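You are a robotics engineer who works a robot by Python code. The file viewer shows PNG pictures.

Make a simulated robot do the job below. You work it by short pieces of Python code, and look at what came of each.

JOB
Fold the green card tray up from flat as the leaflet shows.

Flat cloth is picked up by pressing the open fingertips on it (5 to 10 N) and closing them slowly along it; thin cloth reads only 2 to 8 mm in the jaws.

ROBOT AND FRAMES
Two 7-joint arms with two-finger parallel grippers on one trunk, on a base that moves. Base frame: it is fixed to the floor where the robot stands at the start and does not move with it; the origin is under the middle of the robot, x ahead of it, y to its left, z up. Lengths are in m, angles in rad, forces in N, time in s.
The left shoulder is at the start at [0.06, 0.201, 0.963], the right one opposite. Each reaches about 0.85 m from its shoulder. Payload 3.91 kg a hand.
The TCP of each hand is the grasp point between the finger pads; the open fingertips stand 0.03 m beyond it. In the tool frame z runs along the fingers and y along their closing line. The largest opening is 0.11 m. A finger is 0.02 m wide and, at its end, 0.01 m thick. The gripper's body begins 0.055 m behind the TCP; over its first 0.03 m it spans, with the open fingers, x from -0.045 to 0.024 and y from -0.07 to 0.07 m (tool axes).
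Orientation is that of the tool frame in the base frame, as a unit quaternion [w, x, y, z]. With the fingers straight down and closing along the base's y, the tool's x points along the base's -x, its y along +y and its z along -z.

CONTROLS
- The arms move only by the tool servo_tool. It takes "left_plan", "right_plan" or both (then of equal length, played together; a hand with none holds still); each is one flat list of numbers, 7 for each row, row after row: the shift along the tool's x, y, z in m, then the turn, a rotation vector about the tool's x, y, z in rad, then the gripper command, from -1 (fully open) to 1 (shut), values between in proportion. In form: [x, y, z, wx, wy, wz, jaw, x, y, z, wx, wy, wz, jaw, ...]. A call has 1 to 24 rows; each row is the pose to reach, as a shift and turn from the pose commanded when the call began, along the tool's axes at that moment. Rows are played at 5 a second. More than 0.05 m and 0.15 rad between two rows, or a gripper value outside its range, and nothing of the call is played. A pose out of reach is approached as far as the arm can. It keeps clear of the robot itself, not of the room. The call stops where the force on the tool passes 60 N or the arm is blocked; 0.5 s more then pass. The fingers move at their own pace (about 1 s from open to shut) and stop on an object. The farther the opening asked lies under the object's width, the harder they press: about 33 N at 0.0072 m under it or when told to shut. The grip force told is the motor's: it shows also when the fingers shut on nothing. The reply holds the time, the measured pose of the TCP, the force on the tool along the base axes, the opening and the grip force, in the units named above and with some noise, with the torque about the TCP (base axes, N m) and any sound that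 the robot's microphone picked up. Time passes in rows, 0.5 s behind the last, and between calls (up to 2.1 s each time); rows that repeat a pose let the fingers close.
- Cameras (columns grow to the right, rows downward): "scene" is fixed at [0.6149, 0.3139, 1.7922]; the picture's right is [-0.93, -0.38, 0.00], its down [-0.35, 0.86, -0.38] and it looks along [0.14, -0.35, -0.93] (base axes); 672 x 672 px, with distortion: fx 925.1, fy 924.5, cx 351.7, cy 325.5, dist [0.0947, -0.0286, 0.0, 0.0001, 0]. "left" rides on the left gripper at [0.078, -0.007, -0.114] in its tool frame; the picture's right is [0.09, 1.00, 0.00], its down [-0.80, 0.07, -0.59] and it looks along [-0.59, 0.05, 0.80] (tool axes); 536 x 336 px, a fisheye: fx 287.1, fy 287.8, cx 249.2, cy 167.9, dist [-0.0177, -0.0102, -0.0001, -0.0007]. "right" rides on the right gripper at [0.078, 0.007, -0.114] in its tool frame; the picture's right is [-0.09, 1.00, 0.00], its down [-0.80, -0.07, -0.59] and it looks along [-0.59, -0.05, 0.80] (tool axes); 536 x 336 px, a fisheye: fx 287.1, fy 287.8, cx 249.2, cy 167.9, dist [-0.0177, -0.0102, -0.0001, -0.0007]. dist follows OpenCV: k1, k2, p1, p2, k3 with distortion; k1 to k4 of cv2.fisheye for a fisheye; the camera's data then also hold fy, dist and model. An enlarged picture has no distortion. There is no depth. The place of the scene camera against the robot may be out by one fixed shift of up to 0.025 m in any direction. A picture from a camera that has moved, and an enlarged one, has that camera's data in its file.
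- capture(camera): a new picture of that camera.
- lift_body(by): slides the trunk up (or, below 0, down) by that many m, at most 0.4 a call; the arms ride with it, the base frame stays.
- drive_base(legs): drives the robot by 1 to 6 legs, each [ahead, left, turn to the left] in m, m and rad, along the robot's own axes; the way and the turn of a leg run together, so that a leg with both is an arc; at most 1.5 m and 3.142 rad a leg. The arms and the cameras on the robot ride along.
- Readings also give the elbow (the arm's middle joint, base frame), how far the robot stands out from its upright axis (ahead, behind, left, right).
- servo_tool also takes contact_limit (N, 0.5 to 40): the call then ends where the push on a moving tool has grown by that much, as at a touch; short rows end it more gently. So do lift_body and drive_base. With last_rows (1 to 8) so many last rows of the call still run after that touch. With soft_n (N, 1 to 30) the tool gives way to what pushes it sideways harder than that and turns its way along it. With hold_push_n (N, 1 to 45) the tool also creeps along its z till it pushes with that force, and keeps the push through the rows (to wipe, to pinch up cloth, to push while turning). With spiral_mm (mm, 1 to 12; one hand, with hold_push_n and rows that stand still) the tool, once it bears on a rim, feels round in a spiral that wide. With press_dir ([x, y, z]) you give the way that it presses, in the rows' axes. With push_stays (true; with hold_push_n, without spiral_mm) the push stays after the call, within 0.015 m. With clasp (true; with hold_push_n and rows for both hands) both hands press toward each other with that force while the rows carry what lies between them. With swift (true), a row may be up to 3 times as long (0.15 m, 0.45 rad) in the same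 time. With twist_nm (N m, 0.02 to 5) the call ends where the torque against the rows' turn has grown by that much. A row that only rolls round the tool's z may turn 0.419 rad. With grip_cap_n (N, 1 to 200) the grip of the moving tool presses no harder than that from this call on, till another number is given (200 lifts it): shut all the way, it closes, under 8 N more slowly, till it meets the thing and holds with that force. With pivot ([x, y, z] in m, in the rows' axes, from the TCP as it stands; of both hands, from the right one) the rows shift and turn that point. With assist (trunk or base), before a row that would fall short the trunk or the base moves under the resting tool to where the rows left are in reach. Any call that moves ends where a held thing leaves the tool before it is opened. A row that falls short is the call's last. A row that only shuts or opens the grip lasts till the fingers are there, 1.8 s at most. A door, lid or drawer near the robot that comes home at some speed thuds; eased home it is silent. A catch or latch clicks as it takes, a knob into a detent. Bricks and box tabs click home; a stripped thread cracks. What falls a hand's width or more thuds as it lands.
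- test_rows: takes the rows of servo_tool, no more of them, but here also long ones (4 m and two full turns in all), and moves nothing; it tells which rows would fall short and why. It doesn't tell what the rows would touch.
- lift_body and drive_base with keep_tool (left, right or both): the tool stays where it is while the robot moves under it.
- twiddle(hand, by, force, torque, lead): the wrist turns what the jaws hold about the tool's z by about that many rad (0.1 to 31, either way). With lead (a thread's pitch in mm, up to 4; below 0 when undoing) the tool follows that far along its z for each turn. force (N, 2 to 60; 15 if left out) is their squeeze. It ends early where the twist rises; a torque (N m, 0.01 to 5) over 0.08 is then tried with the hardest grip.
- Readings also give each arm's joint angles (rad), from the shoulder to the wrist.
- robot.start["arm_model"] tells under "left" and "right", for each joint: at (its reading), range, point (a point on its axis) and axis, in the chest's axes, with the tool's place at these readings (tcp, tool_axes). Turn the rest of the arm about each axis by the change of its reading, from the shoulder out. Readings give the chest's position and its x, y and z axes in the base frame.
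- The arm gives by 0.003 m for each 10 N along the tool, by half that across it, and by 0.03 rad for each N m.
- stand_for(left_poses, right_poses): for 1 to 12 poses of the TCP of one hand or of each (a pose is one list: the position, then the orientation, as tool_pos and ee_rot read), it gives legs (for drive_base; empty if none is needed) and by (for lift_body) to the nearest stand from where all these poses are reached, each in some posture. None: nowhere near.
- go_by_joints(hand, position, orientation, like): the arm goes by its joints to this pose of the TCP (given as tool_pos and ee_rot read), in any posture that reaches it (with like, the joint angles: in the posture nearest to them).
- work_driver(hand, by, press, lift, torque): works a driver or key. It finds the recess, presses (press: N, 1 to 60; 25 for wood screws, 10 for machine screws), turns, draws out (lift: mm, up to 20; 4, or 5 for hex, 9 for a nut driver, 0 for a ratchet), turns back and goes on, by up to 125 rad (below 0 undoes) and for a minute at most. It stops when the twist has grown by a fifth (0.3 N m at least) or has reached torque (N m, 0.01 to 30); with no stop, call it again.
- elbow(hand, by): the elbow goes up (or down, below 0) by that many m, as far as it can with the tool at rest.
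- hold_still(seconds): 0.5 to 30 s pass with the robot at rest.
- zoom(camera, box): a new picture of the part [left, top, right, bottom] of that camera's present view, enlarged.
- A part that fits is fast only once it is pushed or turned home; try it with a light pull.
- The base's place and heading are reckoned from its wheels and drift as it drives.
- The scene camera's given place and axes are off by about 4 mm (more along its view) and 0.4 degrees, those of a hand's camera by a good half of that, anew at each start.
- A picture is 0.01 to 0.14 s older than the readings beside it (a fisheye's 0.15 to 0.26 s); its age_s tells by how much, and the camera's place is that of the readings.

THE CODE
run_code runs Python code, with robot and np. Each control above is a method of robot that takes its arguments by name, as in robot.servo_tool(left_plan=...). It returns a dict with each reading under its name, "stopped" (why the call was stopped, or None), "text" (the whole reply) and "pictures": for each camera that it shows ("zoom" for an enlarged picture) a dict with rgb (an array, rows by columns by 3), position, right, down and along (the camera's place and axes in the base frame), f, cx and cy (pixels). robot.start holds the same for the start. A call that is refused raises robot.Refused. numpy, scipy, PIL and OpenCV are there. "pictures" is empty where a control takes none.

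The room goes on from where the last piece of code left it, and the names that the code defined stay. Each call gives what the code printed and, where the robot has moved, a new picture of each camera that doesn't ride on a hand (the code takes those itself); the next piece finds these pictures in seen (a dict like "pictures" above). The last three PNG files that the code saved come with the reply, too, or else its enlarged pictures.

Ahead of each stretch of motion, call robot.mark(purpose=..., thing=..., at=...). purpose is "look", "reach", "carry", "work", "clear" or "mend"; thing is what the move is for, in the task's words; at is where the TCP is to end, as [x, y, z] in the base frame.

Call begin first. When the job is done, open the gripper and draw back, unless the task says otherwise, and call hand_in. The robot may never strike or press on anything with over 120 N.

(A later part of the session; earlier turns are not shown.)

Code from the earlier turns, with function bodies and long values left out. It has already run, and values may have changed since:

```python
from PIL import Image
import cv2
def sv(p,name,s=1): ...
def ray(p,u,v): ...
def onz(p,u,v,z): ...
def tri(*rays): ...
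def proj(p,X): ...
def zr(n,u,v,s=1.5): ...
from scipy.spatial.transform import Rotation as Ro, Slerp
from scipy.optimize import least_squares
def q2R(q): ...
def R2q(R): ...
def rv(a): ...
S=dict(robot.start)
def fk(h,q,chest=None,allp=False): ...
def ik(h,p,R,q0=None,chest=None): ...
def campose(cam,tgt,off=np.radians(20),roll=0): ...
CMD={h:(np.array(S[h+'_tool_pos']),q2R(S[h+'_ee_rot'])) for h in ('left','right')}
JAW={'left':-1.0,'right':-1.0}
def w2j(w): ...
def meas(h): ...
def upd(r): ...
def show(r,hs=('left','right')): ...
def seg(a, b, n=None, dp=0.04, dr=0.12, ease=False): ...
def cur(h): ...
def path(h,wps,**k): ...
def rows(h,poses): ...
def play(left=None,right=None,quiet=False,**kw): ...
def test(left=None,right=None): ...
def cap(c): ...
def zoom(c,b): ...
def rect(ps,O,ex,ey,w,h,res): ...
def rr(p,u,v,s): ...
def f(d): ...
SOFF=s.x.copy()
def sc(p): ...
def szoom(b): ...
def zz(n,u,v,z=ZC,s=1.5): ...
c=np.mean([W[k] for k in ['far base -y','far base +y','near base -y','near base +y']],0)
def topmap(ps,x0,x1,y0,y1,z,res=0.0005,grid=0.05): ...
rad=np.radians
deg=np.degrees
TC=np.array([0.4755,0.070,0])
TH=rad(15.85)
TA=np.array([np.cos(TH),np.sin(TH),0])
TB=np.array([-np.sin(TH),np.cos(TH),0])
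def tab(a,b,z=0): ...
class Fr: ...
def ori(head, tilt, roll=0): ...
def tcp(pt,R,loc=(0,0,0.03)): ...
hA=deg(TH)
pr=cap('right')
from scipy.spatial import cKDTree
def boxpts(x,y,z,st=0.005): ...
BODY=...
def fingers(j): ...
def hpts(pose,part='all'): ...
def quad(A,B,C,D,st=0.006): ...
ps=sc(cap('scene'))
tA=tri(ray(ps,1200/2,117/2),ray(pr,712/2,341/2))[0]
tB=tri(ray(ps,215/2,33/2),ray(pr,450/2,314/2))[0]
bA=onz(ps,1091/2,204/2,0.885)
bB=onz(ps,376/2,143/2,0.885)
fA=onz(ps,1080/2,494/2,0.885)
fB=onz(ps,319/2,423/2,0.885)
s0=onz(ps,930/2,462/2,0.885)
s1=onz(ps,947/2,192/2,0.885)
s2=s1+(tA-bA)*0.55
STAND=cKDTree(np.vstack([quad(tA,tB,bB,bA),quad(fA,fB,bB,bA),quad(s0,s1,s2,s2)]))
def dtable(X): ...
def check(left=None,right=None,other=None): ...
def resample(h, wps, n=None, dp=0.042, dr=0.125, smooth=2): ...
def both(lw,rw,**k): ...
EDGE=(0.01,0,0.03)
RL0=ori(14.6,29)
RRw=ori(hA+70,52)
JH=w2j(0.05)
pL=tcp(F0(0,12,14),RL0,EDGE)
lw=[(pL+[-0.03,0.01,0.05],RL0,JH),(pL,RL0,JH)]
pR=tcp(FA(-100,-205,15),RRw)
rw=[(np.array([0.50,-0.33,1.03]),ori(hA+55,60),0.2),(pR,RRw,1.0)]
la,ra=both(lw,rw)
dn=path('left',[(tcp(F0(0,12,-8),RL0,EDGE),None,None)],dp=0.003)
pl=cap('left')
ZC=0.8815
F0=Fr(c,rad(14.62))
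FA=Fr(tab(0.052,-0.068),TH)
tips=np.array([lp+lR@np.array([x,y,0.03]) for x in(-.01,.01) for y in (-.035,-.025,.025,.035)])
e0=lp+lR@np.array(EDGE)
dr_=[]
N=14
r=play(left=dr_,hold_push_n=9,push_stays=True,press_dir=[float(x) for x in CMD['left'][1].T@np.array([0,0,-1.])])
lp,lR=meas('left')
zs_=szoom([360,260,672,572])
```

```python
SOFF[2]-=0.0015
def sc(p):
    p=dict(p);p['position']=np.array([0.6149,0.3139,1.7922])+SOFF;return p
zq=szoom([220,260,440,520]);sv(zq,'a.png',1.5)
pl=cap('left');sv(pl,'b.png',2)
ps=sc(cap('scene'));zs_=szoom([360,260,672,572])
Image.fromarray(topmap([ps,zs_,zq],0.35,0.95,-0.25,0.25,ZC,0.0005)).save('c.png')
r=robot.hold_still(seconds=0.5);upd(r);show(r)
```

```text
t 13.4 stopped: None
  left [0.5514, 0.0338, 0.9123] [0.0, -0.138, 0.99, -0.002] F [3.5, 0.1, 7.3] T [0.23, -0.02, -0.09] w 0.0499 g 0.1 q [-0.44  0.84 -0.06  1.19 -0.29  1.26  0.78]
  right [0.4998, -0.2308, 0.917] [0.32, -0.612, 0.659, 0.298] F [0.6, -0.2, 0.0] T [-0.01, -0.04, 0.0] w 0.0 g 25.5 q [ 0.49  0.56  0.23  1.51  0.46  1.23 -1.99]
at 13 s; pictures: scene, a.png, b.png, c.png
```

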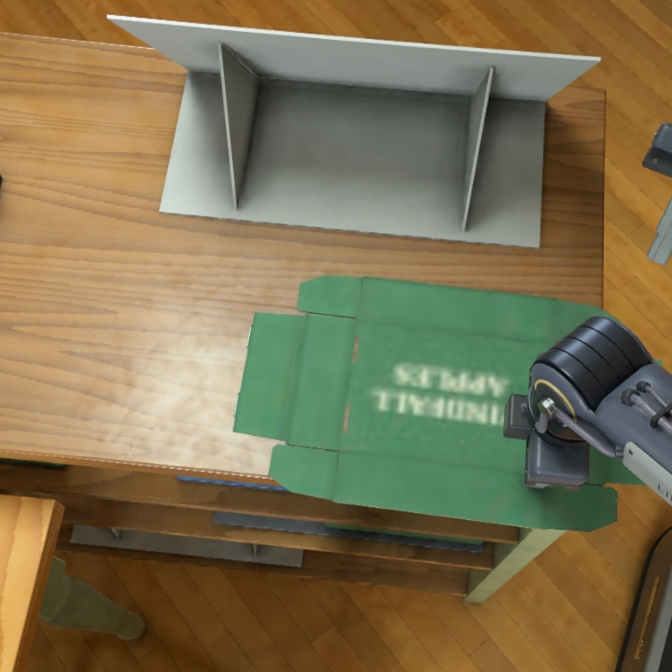

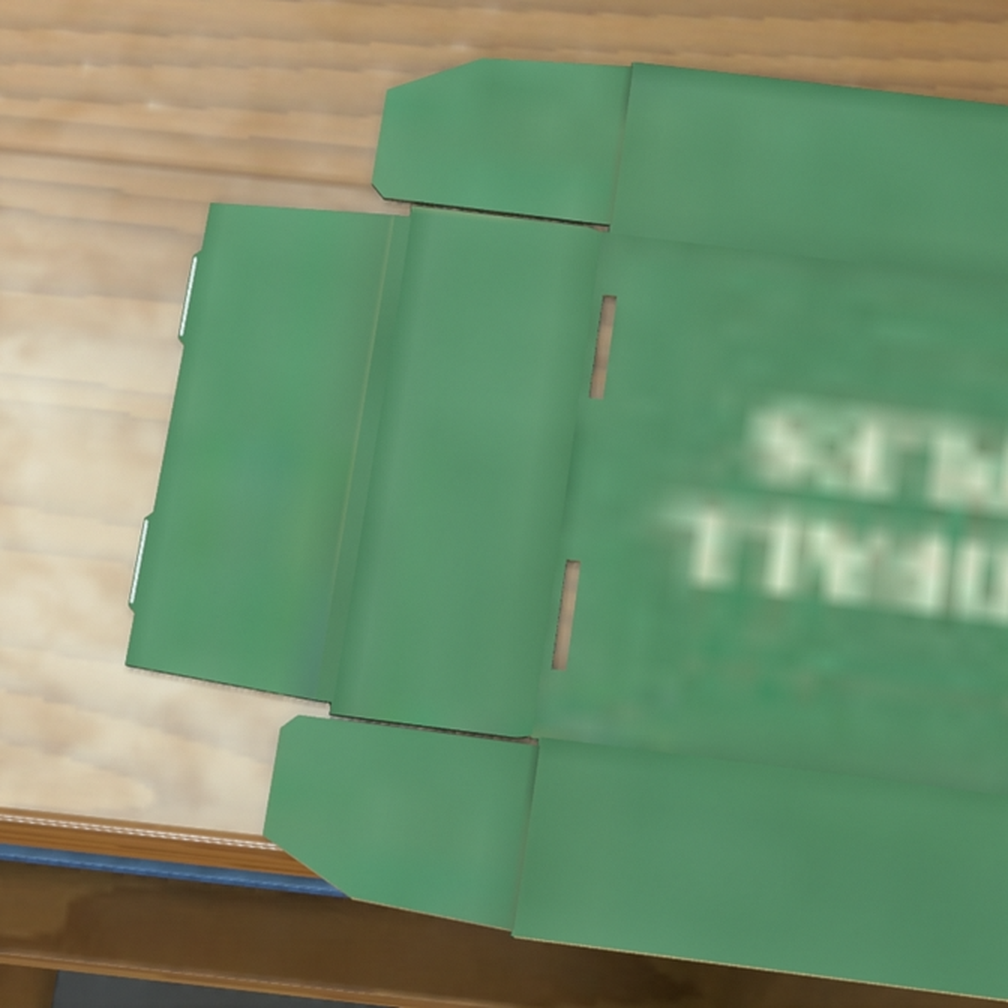

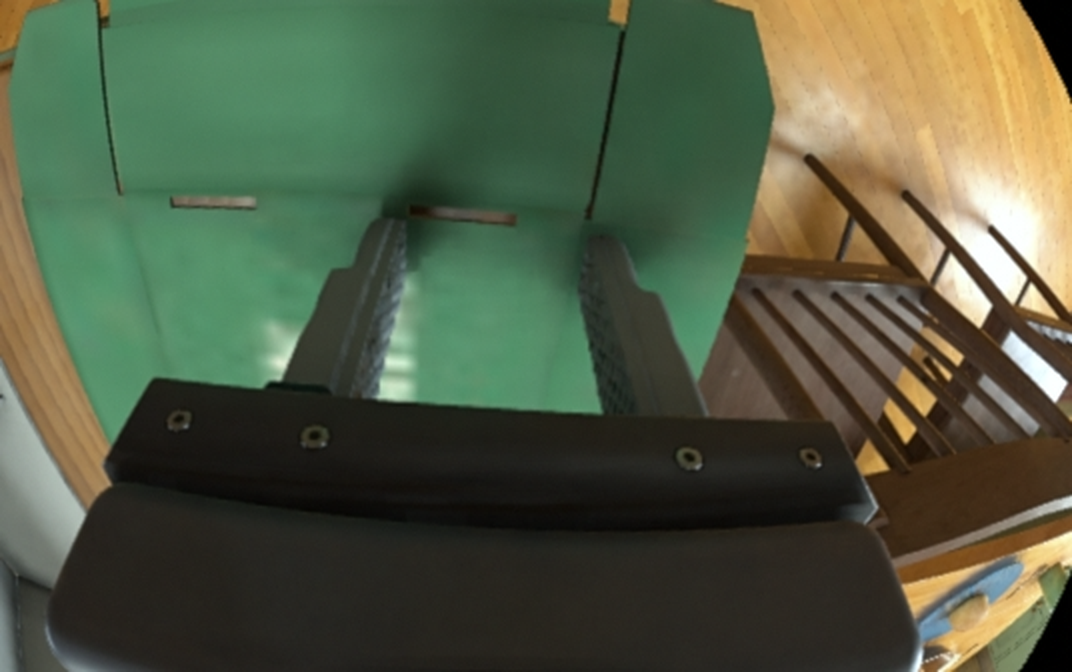

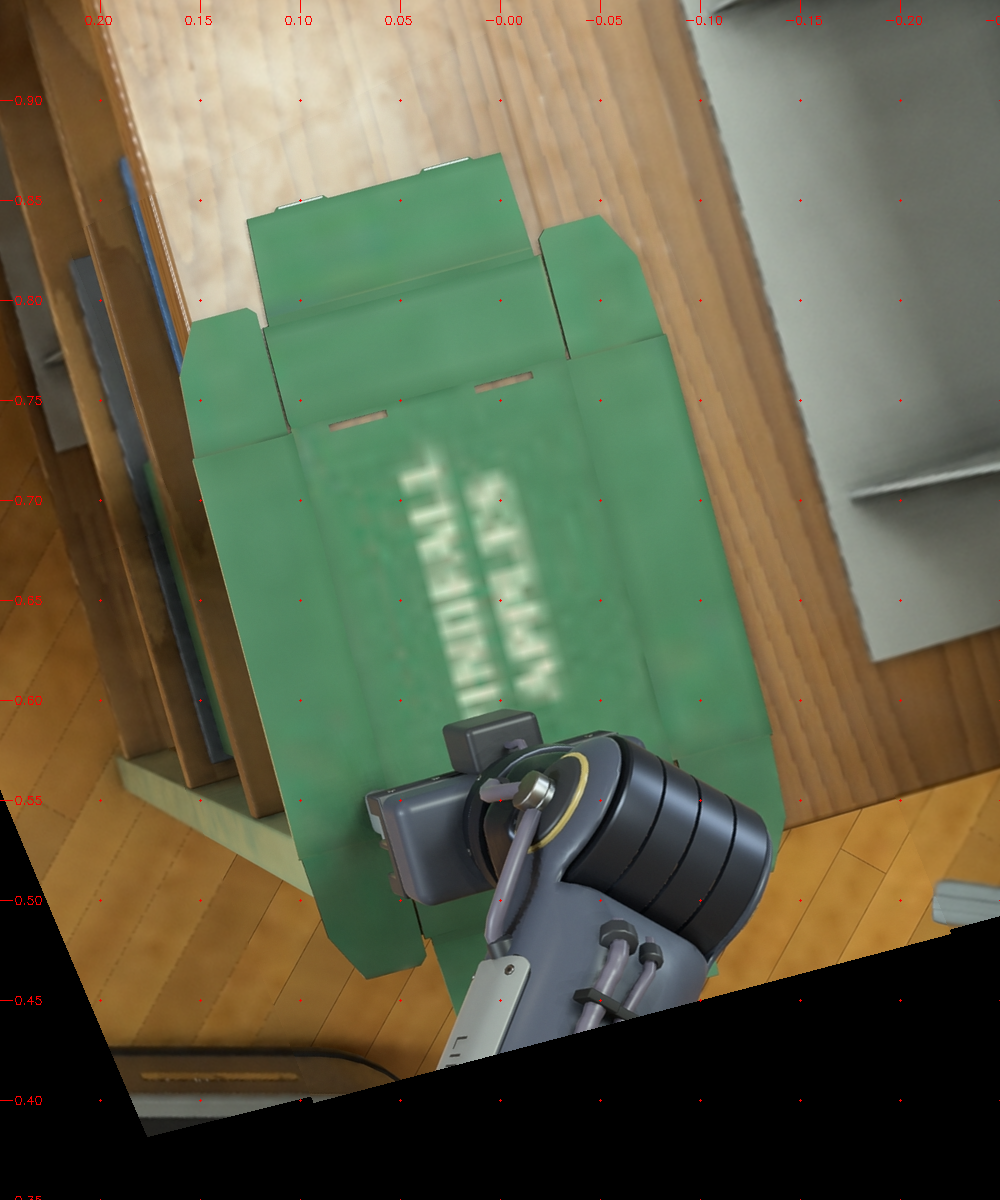

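```python
def sync(h):
    p,R=meas(h);F=np.array(S[h+'_contact_force']);T=np.array(S[h+'_wrist_torque'])
    if np.linalg.norm(F)<1.5: F=F*0;T=T*0
    f=R.T@F;CMD[h]=(p-R@(f*np.array([.00015,.00015,.0003])),rv(-0.03*T)@R)
def play(left=None,right=None,quiet=False,**kw):
    pl={h:list(x) for h,x in (('left',left),('right',right)) if x}
    n=max(len(x) for x in pl.values())
    for h in pl: pl[h]+= [pl[h][-1]]*(n-len(pl[h]))
    nc=int(np.ceil(n/24));sz=int(np.ceil(n/nc))
    for i in range(0,n,sz):
        r=robot.servo_tool(**{h+'_plan':rows(h,x[i:i+sz]) for h,x in pl.items()},**kw);upd(r)
        for h,x in pl.items():
            e=x[i:i+sz][-1];JAW[h]=e[2];mp,mR=meas(h)
            er=np.linalg.norm(mp-e[0]);ea=np.linalg.norm(Ro.from_matrix(mR@e[1].T).as_rotvec())
            if (er>0.002 or ea>0.015) and not r['stopped']: print('  off',h,(mp-e[0]),round(ea,3))
        for h in CMD: sync(h)
        if r['stopped']: break
    if not quiet: show(r)
    return r
def show(r,hs=('left','right')):
    print('t',r['t'],'stopped:',(r['stopped'] or '')[:110])
    for h in hs:
        print(' ',h,r[h+'_tool_pos'],'F',r[h+'_contact_force'],'T',r[h+'_wrist_torque'],'w',r[h+'_width'],'g',r[h+'_finger_force'],'q',np.round(r[h+'_joint angles'],2))
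    ex=[l for l in r['text'].split('\n') if not any(l.startswith(k) for k in ('t:','left_','right_','trunk','robot x','stands','chest','left joints','right joints','stopped in'))]
    if ex: print('  >>',' | '.join(ex))
for h in CMD: sync(h)
def fitfr(pairs,z=None):
    # pairs: (base point, (u,v) mm)
    X=np.array([p[0][:2] for p in pairs]);Uv=np.array([p[1] for p in pairs])/1000
    a=X-X.mean(0);b=Uv-Uv.mean(0);h=np.arctan2((b[:,0]*a[:,1]-b[:,1]*a[:,0]).sum(),(a*b).sum())
    Rm=np.array([[np.cos(h),-np.sin(h)],[np.sin(h),np.cos(h)]]);cc=X.mean(0)-Rm@Uv.mean(0)
    print('fit',cc,round(deg(h),2),'res mm',np.round(np.linalg.norm(X-cc-Uv@Rm.T,axis=1)*1000,1),'a,b',round((cc-TC[:2])@TA[:2],4),round((cc-TC[:2])@TB[:2],4))
    return Fr(cc,h)
def px(p,u,v,s=1.5,z=None): return onz(p,(u+.5)/s-.5,(v+.5)/s-.5,ZC if z is None else z)
F1=fitfr([(px(zq,632,64),(103.7,-122)),(px(zq,514,935),(103.7,121)),(px(zq,211,204),(212.5,-65.3)),(px(zq,127,665),(212.5,65.3)),(px(zs_,638,125),(-103.3,-122)),(px(zs_,603,868),(-103.3,121))])
Rh=ori(deg(F1.h),8)
e1=F1(-8,10,0)
pa=resample('left',[(CMD['left'][0]+[0.005,0,0.012],None,None),(tcp(e1+[-0.01,0,0.010],Rh,EDGE),Rh,None),(tcp(e1+[0,0,0.002],Rh,EDGE),Rh,None)],dp=0.02,smooth=0.5 and 1)
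check(left=pa);t=test(left=pa)
robot.mark(purpose='mend',thing='floor of the green card blank',at=[float(x) for x in tcp(e1,Rh,EDGE)])
r=play(left=pa)
r=play(left=[(tcp(e1+[0,0,-0.001],Rh,EDGE),Rh,JH)]*6,hold_push_n=12,push_stays=True)
lp,lR=meas('left');print('edge',F1.inv(lp+lR@np.array(EDGE)))
```

```text
fit [0.6513 0.0092] 14.92 res mm [0.2 0.9 0.5 0.2 0.6 0.6] a,b 0.1525 -0.1065
6 rows {'hands': (0.1801, 0), 'L stand': (0.1424, 5), 'L body-table': (0.0857, 5), 'L fing-table': (0.0035, 5)}
every row is in reach
  off left [-0.0023 -0.0019 -0.0026] 0.005
t 15.0 stopped: 
  left [0.6442, 0.0163, 0.912] F [0.1, 0.3, 2.7] T [-0.08, -0.02, 0.0] w 0.0499 g 0.1 q [-0.43  1.1  -0.08  0.72 -0.34  1.36  0.7 ]
  right [0.4997, -0.2308, 0.9171] F [0.6, 0.0, 0.8] T [0.0, -0.03, 0.02] w 0.0 g 25.6 q [ 0.49  0.55  0.23  1.52  0.46  1.23 -1.99]
t 16.4 stopped: 
  left [0.6475, 0.0178, 0.912] F [-5.1, -0.8, 11.2] T [0.0, 0.18, -0.01] w 0.0501 g 0.4 q [-0.42  1.1  -0.08  0.71 -0.34  1.36  0.7 ]
  right [0.4996, -0.2309, 0.9169] F [0.3, 0.6, 0.6] T [0.01, 0.01, 0.04] w 0.0 g 25.6 q [ 0.49  0.56  0.23  1.51  0.46  1.23 -1.99]
edge [-7.1586  9.2574 -0.5963]
at 16 s; pictures: scene
```

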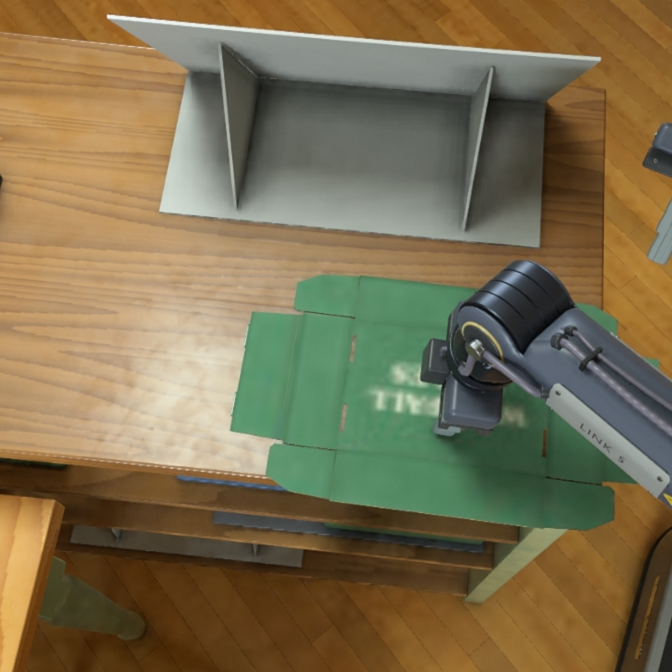

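```python
lp,lR=meas('left');e0=lp+lR@np.array(EDGE);e1=FA(-10,8.5,0);e1[2]=e0[2]
p0,Rc=CMD['left'];N=12;dr_=[]
for i in list(range(1,N+1))+[N,N]:
    s=0.5-0.5*np.cos(np.pi*i/N)
    dr_.append((p0+(e1-e0)*s,rv([0,0,(TH-F1.h)*s])@Rc,JH))
robot.mark(purpose='carry',thing='green card blank, slid to the table corner',at=[float(x) for x in lp+e1-e0])
r=play(left=dr_,hold_push_n=12,push_stays=True)
lp,lR=meas('left');print('edge',FA.inv(lp+lR@np.array(EDGE)))
ps=sc(cap('scene'));zq=szoom([320,270,540,560]);zs_=szoom([452,270,672,570])
sv(zq,'a.png',1.5);sv(zs_,'b.png',1.5)
pr=cap('right');sv(pr,'c.png',2)
```

```text
off left [ 0.0036 -0.0013  0.0037] 0.012
t 19.4 stopped: 
  left [0.5423, 0.0247, 0.9123] F [6.4, 0.4, 13.2] T [0.0, -0.09, -0.03] w 0.0501 g 0.0 q [-0.54  0.78 -0.12  1.34 -0.38  1.09  0.89]
  right [0.4999, -0.2308, 0.9169] F [0.2, 0.1, -0.2] T [0.03, 0.0, 0.0] w 0.0 g 25.8 q [ 0.49  0.56  0.23  1.51  0.46  1.23 -1.99]
edge [-5.3365  6.1859 -0.3882]
at 19 s; pictures: scene, a.png, b.png, c.png
```

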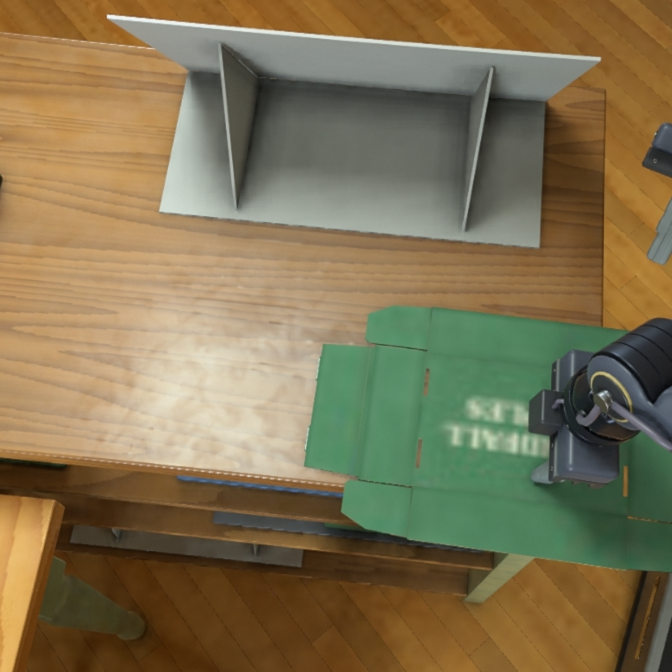

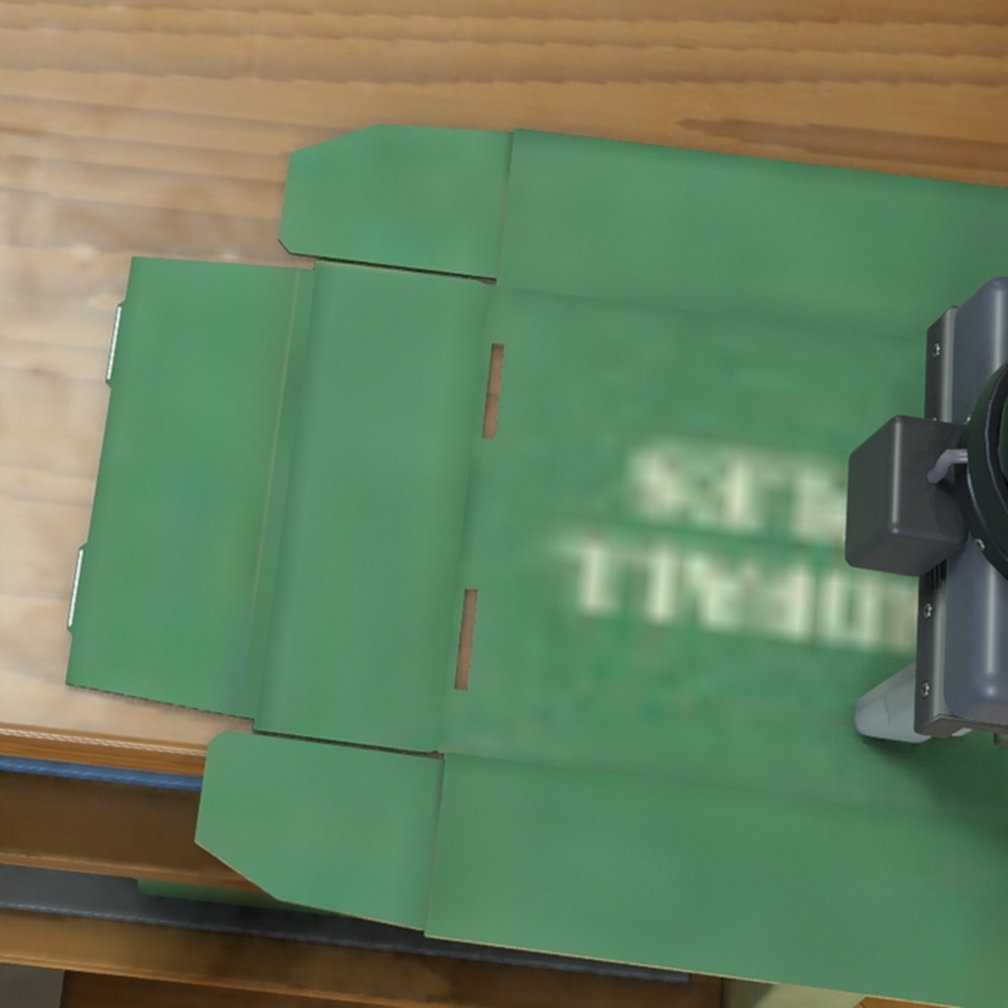

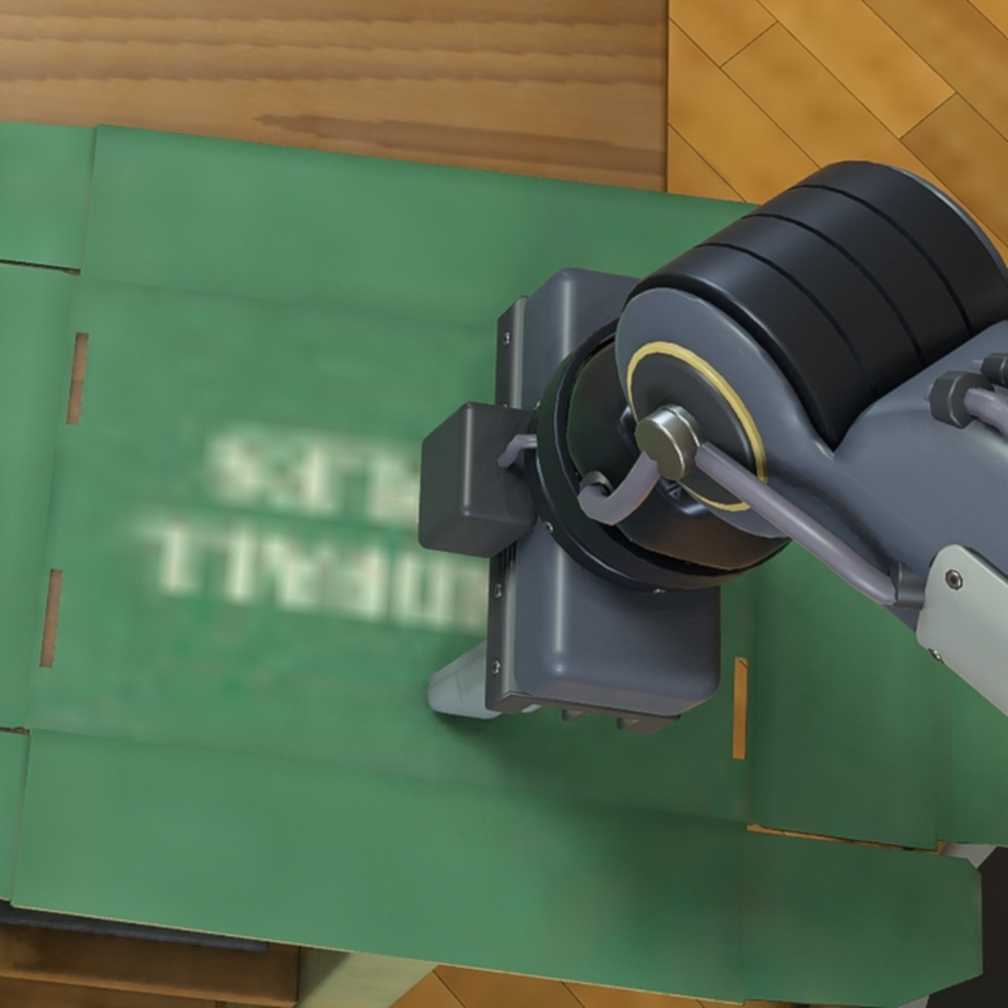

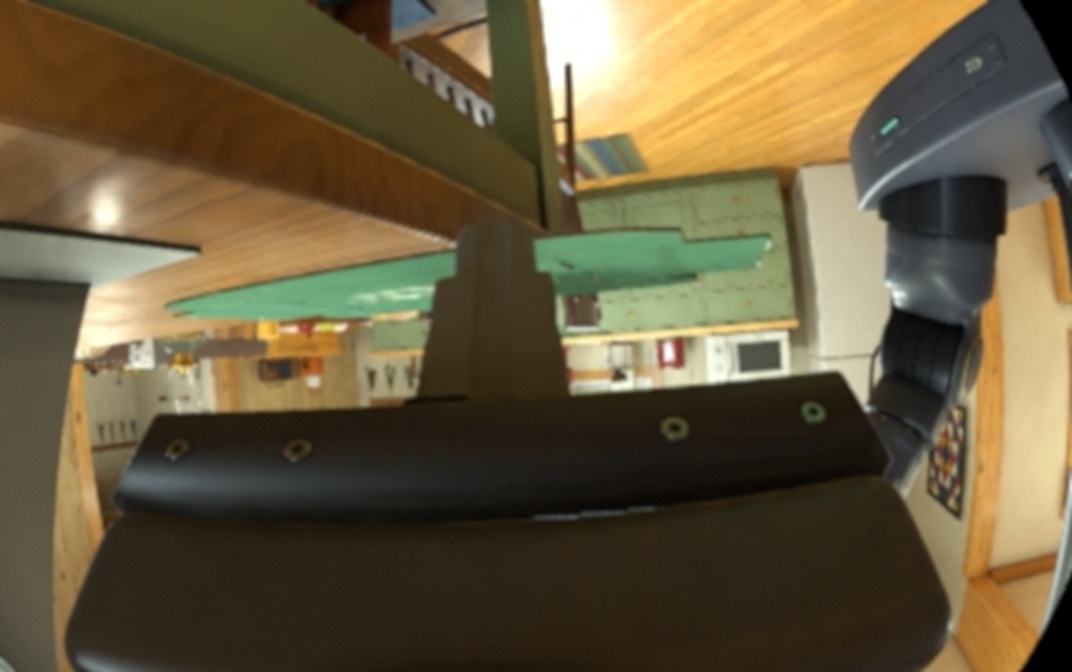

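```python
F2=fitfr([(px(zq,514,129),(103.7,-122)),(px(zq,426,935),(103.7,121)),(px(zq,132,257),(212.5,-65.3)),(px(zq,66,684),(212.5,65.3)),(px(zs_,745,1002),(-103.3,121)),(px(zs_,741,659),(-100.7,22.7))])
TOPE=(-0.01,0,0.03)
RRw=ori(deg(F2.h)+70,52)
def wallpt(F,side,u,th,r=39): return F(u,side*(71.7+r*np.cos(rad(th))),-0.75+r*np.sin(rad(th)))
ur=-85
st=F2(ur,-112,-16.5)
ap=resample('right',[(tcp(F2(ur-6,-135,-14),RRw,TOPE),RRw,1.0),(tcp(st,RRw,TOPE),RRw,1.0)],dp=0.02,smooth=1)
arc1=[(tcp(F2(ur,-112,-8),RRw,TOPE),RRw,1.0)]+[(tcp(wallpt(F2,-1,ur,t,40),RRw,TOPE),RRw,1.0) for t in range(0,51,10)]
arc2=[(tcp(wallpt(F2,-1,ur,t),RRw,TOPE),RRw,1.0) for t in range(60,111,10)]
check(right=ap+arc1+arc2);t=test(right=ap+arc1+arc2)
robot.mark(purpose='reach',thing='right long wall of the tray',at=[float(x) for x in ap[-1][0]])
r=play(right=ap)
rp,rR=meas('right');print(F2.inv(rp+rR@np.array(TOPE)))
pr=cap('right');sv(pr,'a.png',2)
```

```text
fit [0.57   0.0156] 14.61 res mm [0.6 0.9 0.7 0.3 0.8 0.1] a,b 0.0761 -0.0782
18 rows {'hands': (0.0425, 17), 'R stand': (0.0432, 4), 'R body-table': (0.0105, 4), 'R fing-table': (0.002, 4)}
every row is in reach
  off right [-0.0022  0.0015  0.0006] 0.005
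t 20.8 stopped: 
  left [0.5424, 0.0249, 0.9141] F [4.3, -0.5, 11.8] T [0.11, -0.04, -0.02] w 0.0495 g 0.0 q [-0.54  0.77 -0.12  1.35 -0.38  1.08  0.89]
  right [0.511, -0.1424, 0.8762] F [-1.5, -0.8, 0.3] T [-0.09, 0.03, 0.01] w 0.0 g 25.4 q [ 0.37  0.66  0.27  1.61  0.49  0.96 -1.95]
[ -86.8347 -109.9164  -15.8559]
at 21 s; pictures: scene, a.png
```

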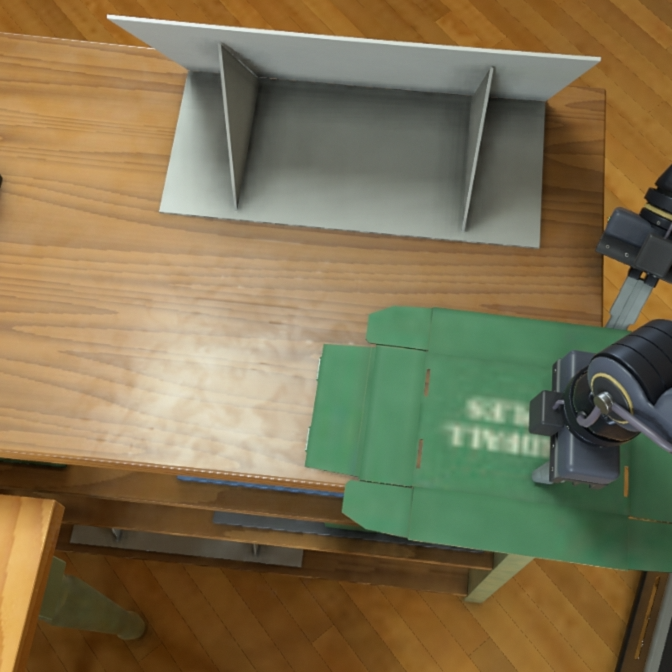

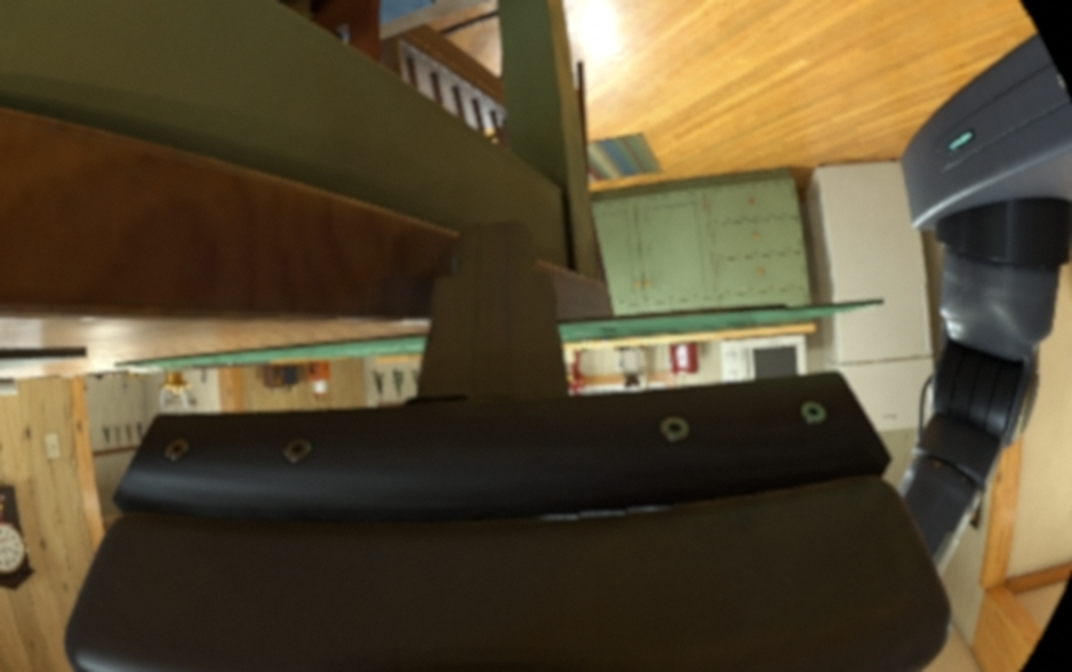

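```python
print(r['text'])
rc=robot.capture(camera='left');print(rc.keys());print(rc['text'][:600])
sv(rc['pictures']['left'],'a.png',2)
sv(zoom('right',[190,100,310,210]),'b.png',1.5)
```

```text
t: 20.8
left_tool_pos: [0.5424, 0.0249, 0.9141]
left_ee_rot: [0.077, -0.138, 0.987, 0.008]
left_contact_force: [4.3, -0.5, 11.8]
left_still pressing with: 12
left_wrist_torque: [0.11, -0.04, -0.02]
left_width: 0.0495
left_finger_force: 0.0
left_joint angles: [-0.538, 0.771, -0.122, 1.347, -0.375, 1.084, 0.887]
left_elbow: [0.2611, 0.1705, 1.2315]
right_tool_pos: [0.511, -0.1424, 0.8762]
right_ee_rot: [0.323, -0.604, 0.665, 0.297]
right_contact_force: [-1.5, -0.8, 0.3]
right_wrist_torque: [-0.09, 0.03, 0.01]
right_width: 0.0
right_finger_force: 25.4
right_joint angles: [0.372, 0.656, 0.271, 1.614, 0.489, 0.96, -1.946]
right_elbow: [0.2507, -0.3665, 1.188]
right joints allow a turn about the tool's z of: [5.411, -2.094]
trunk travel left (down, up): [-0.407, 0.183]
robot x, y, heading: [-0.0011, 0.0015, -0.004]
stands out: [0.58, 0.287, 0.296, 0.436]
chest position: [0.0025, -0.0011, 0.9634]
chest axes: [[1.0, -0.0003, -0.0019], [0.0003, 1.0, 0.0009], [0.0019, -0.0009, 1.0]]
dict_keys(['stopped', 'text', 'taken', 'pictures'])
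taken
at 21 s; pictures: a.png, b.png
```

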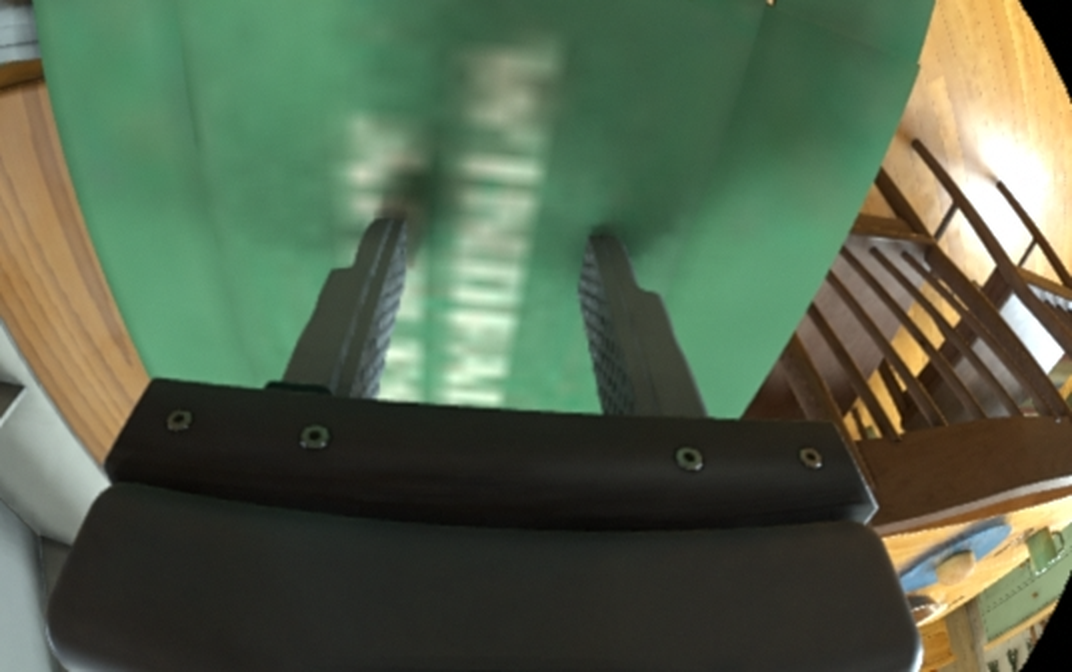

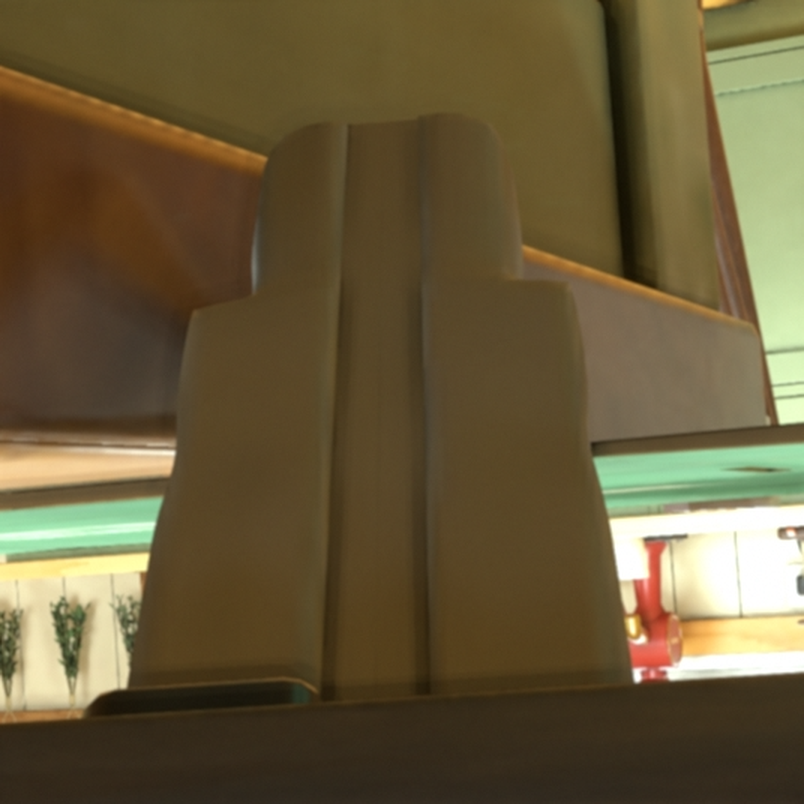

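```python
ur=-86.5
arc1=[(tcp(F2(ur,-112,-9),RRw,TOPE),RRw,1.0)]+[(tcp(wallpt(F2,-1,ur,t,40),RRw,TOPE),RRw,1.0) for t in range(0,51,10)]
arc2=[(tcp(wallpt(F2,-1,ur,t),RRw,TOPE),RRw,1.0) for t in range(60,111,10)]
robot.mark(purpose='work',thing='right long wall of the tray',at=[float(x) for x in arc2[-1][0]])
r=play(right=arc1,contact_limit=15)
rp,rR=meas('right');print(F2.inv(rp+rR@np.array(TOPE)))
sv(szoom([320,260,672,580]),'a.png',1.5)
sv(cap('left'),'b.png',2)
```

```text
off right [ 0.001  -0.0019 -0.0009] 0.015
t 23.3 stopped: 
  left [0.5404, 0.0253, 0.9137] F [1.8, -0.8, 14.1] T [0.0, -0.01, -0.17] w 0.0495 g 0.1 q [-0.54  0.77 -0.12  1.35 -0.37  1.09  0.88]
  right [0.5091, -0.1321, 0.9211] F [-1.0, -1.2, -3.0] T [-0.13, 0.0, 0.03] w 0.0 g 25.5 q [ 0.33  0.56  0.28  1.62  0.48  1.   -1.86]
[-86.0141 -99.6136  28.7273]
at 23 s; pictures: scene, a.png, b.png
```

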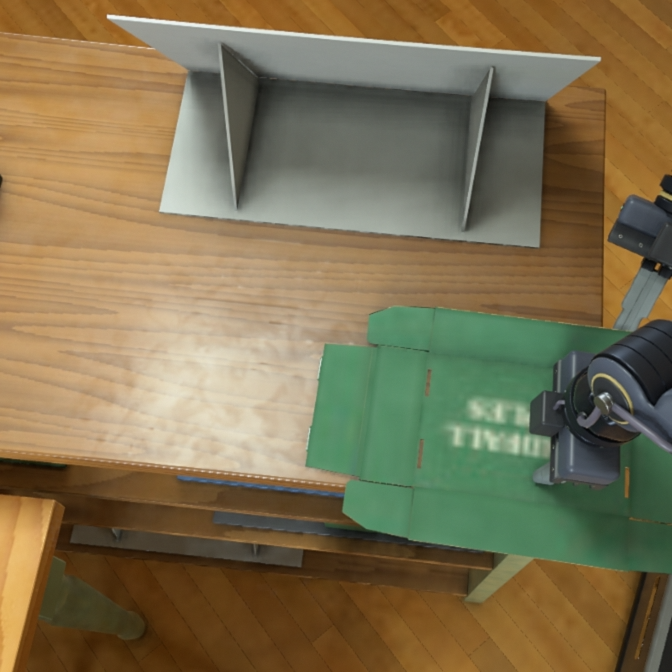

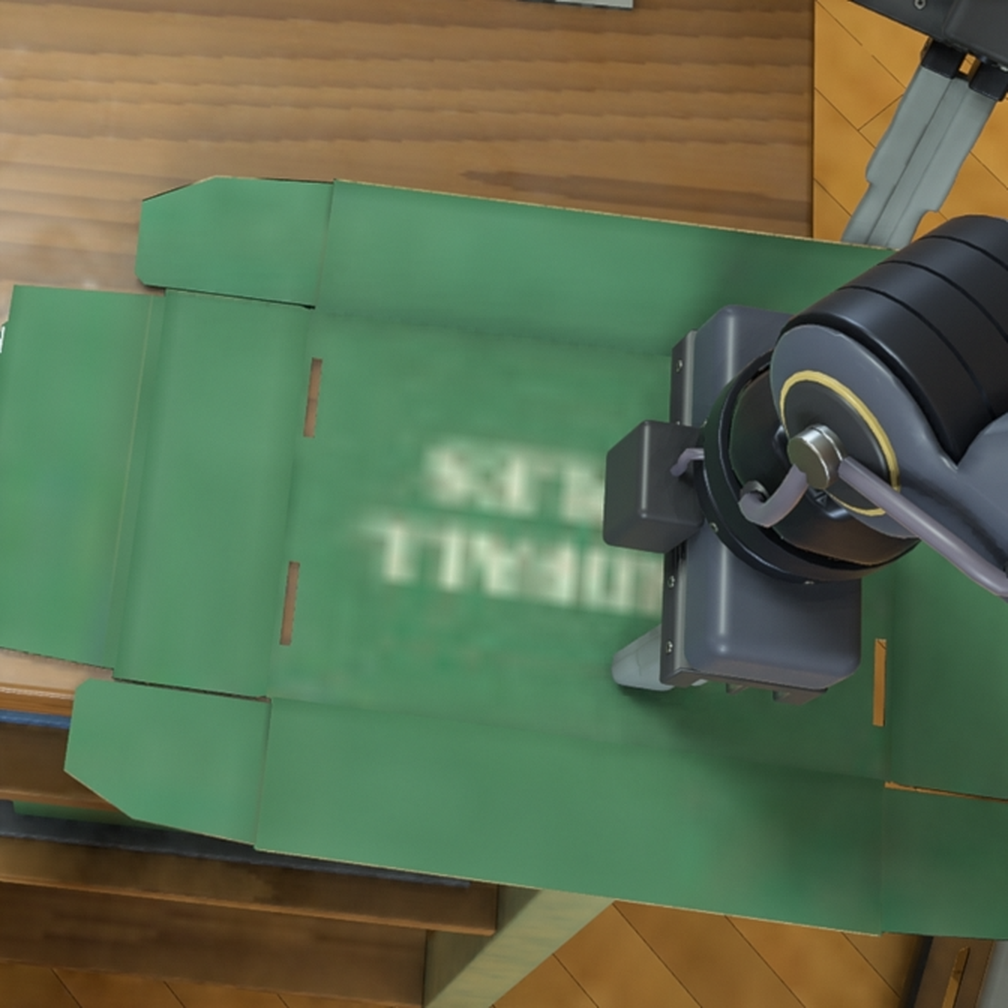

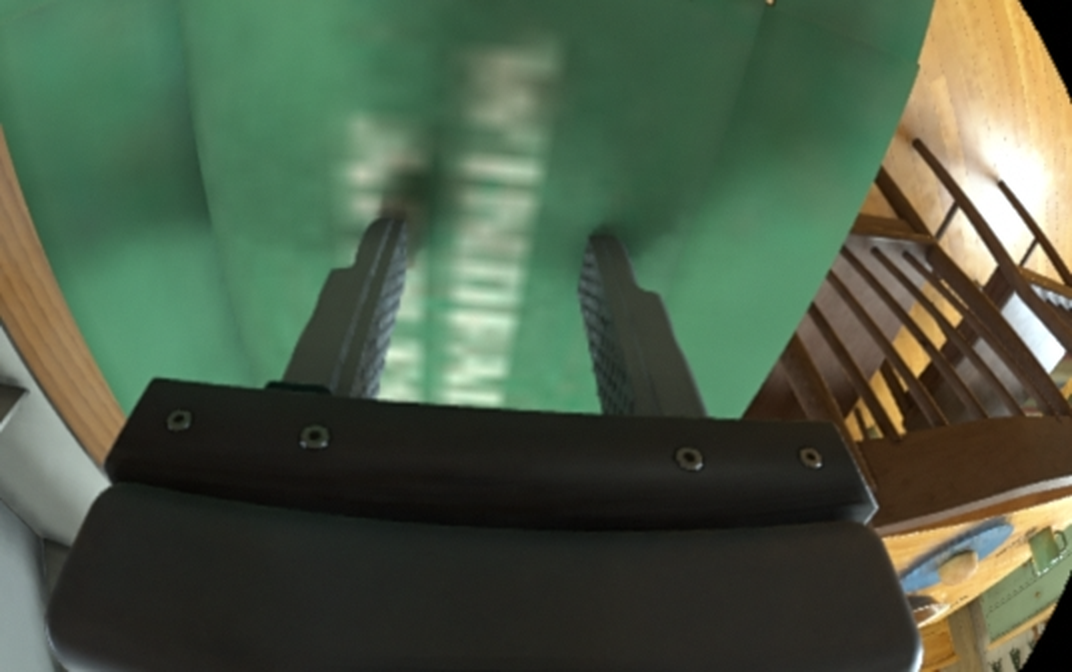

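```python
HW=71.7;HL=103.5;HE=105.2
def rotabout(P_,p0,ax,ang): return (P_-p0)@rv(np.array(ax,float)*rad(ang)).T+p0
def model(F,A):
    # A: wall{+1,-1}: w+,w- ; ears e{su}{sv}; ends n{su}, strip s{su}, flap f{su}
    g=lambda k:A.get(k,0);o={};P3=lambda L:np.array([[a,b,0.] for a,b in L])
    o['base']=P3([(-HE,-HW),(HE,-HW),(HE,HW),(-HE,HW)])
    sg={1:'+',-1:'-'};zc=-0.75
    for sv_ in (1,-1):
        wf=lambda P_:rotabout(P_,np.array([0,sv_*HW,zc]),(sv_,0,0),g('w'+sg[sv_]))
        o['w'+sg[sv_]]=wf(P3([(-HL,sv_*HW),(HL,sv_*HW),(HL,sv_*121.7),(-HL,sv_*121.7)]))
        for su in (1,-1):
            E=P3([(su*a,sv_*b) for a,b in [(HL,73.2),(166,73.2),(169.9,76.8),(169.9,105.2),(145,118.1),(HL,120.4)]])
            k='e'+sg[su]+sg[sv_]
            o[k]=wf(rotabout(E,np.array([su*HL,0,zc]),(0,-su,0),g(k)))
    for su in (1,-1):
        s=sg[su];ax=(0,-su,0)
        f1=lambda P_:rotabout(P_,np.array([su*HE,0,zc]),ax,g('n'+s))
        f2=lambda P_:f1(rotabout(P_,np.array([su*157.9,0,zc]),ax,g('s'+s)))
        f3=lambda P_:f2(rotabout(P_,np.array([su*162.3,0,zc]),ax,g('f'+s)))
        o['n'+s]=f1(P3([(su*HE,-71.5),(su*157.9,-71.5),(su*157.9,71.5),(su*HE,71.5)]))
        o['s'+s]=f2(P3([(su*157.9,-68.3),(su*162.3,-68.3),(su*162.3,68.3),(su*157.9,68.3)]))
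        o['f'+s]=f3(P3([(su*162.3,-68.3),(su*212.5,-65.3),(su*212.5,65.3),(su*162.3,68.3)]))
        for q in (1,-1): o['slot'+s+sg[q]]=P3([(su*99,q*22.8),(su*102.4,q*22.8),(su*102.4,q*52.4),(su*99,q*52.4)])
    return {k:np.array([F(*x) for x in P_]) for k,P_ in o.items()}
def overlay(p,F,A,name,s=1.5,keys=None):
    im=np.array(Image.fromarray(p['rgb']).resize((int(p['rgb'].shape[1]*s),int(p['rgb'].shape[0]*s)),Image.LANCZOS))
    for k,P_ in model(F,A).items():
        if keys and k not in keys: continue
        for i in range(len(P_)):
            L=np.linspace(P_[i],P_[(i+1)%len(P_)],max(3,int(np.linalg.norm(P_[i]-P_[(i+1)%len(P_)])/0.004)))
            L=L[(L-p['position'])@p['along']>0.01]
            if len(L)==0: continue
            for x,y in (proj(p,L)+.5)*s-.5:
                if 0<=x<im.shape[1] and 0<=y<im.shape[0]: cv2.circle(im,(int(round(x)),int(round(y))),1,(255,0,0),-1)
    Image.fromarray(im).save(name)
def solve(obs_,F,A,free,pose=True):
    # obs_: (picture,u,v,scale,panel,vertex)
    def mk(x):
        A2=dict(A);A2.update(zip(free,x[3:]));return (Fr(F.c[:2]+x[:2]/1000,F.h+rad(x[2])) if pose else F),A2
    def f(x):
        F_,A2=mk(x);M=model(F_,A2);e=[]
        for p,u_,v_,s,k,i in obs_:
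            o,d=rr(p,u_,v_,s);e+=list(np.cross(M[k][i]-o,d)*1000)
        return np.r_[e,x[:3]*1e-3]
    s_=least_squares(f,np.r_[0,0,0,[A.get(k,0) for k in free]]);F_,A2=mk(s_.x)
    print('c',F_.c,'h',round(deg(F_.h),2),'ab',round((F_.c-TC)@TA,4),round((F_.c-TC)@TB,4),{k:round(float(A2[k]),1) for k in free},'res',np.linalg.norm(s_.fun[:-3].reshape(-1,3),axis=1).round(1))
    return F_,A2
def traytree(F,A,skip=()):
    o=[]
    for k,P_ in model(F,A).items():
        if k.startswith('slot') or k in skip: continue
        if len(P_)==4: o.append(quad(*P_,st=0.002))
        else: o+= [quad(P_[0],P_[1],P_[4],P_[5],st=0.002),quad(P_[1],P_[2],P_[3],P_[4],st=0.002)]
    return cKDTree(np.vstack(o))
arc2=[(tcp(wallpt(F2,-1,ur,t),RRw,TOPE),RRw,1.0) for t in range(60,117,8)]
r=play(right=arc2,contact_limit=15)
rp,rR=meas('right');print(F2.inv(rp+rR@np.array(TOPE)))
za=szoom([330,280,500,450])
back=[(tcp(wallpt(F2,-1,ur,t),RRw,TOPE),RRw,1.0) for t in (100,85,70)]
r=play(right=back)
zb=szoom([330,280,500,450])
overlay(za,F2,{'w-':116},'a.png');overlay(zb,F2,{'w-':90},'b.png')
```

```text
off right [0.0008 0.0017 0.0013] 0.008
t 25.7 stopped: 
  left [0.5403, 0.0254, 0.9136] F [3.8, 0.2, 11.5] T [0.08, 0.01, -0.2] w 0.0495 g 0.0 q [-0.54  0.77 -0.12  1.35 -0.37  1.09  0.88]
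  right [0.4981, -0.0871, 0.9277] F [-0.3, -1.7, 2.4] T [0.03, -0.01, -0.01] w 0.0 g 25.6 q [ 0.26  0.55  0.31  1.68  0.51  0.91 -1.79]
[-85.2138 -53.1922  35.6798]
t 26.9 stopped: 
  left [0.5402, 0.0254, 0.9136] F [1.0, 0.7, 13.7] T [0.08, 0.07, -0.13] w 0.0495 g 0.0 q [-0.54  0.77 -0.12  1.35 -0.37  1.09  0.88]
  right [0.5045, -0.1197, 0.9285] F [-1.3, -0.3, -1.6] T [-0.04, -0.02, 0.0] w 0.0 g 25.9 q [ 0.31  0.55  0.3   1.64  0.49  0.98 -1.83]
at 27 s; pictures: scene, a.png, b.png
```

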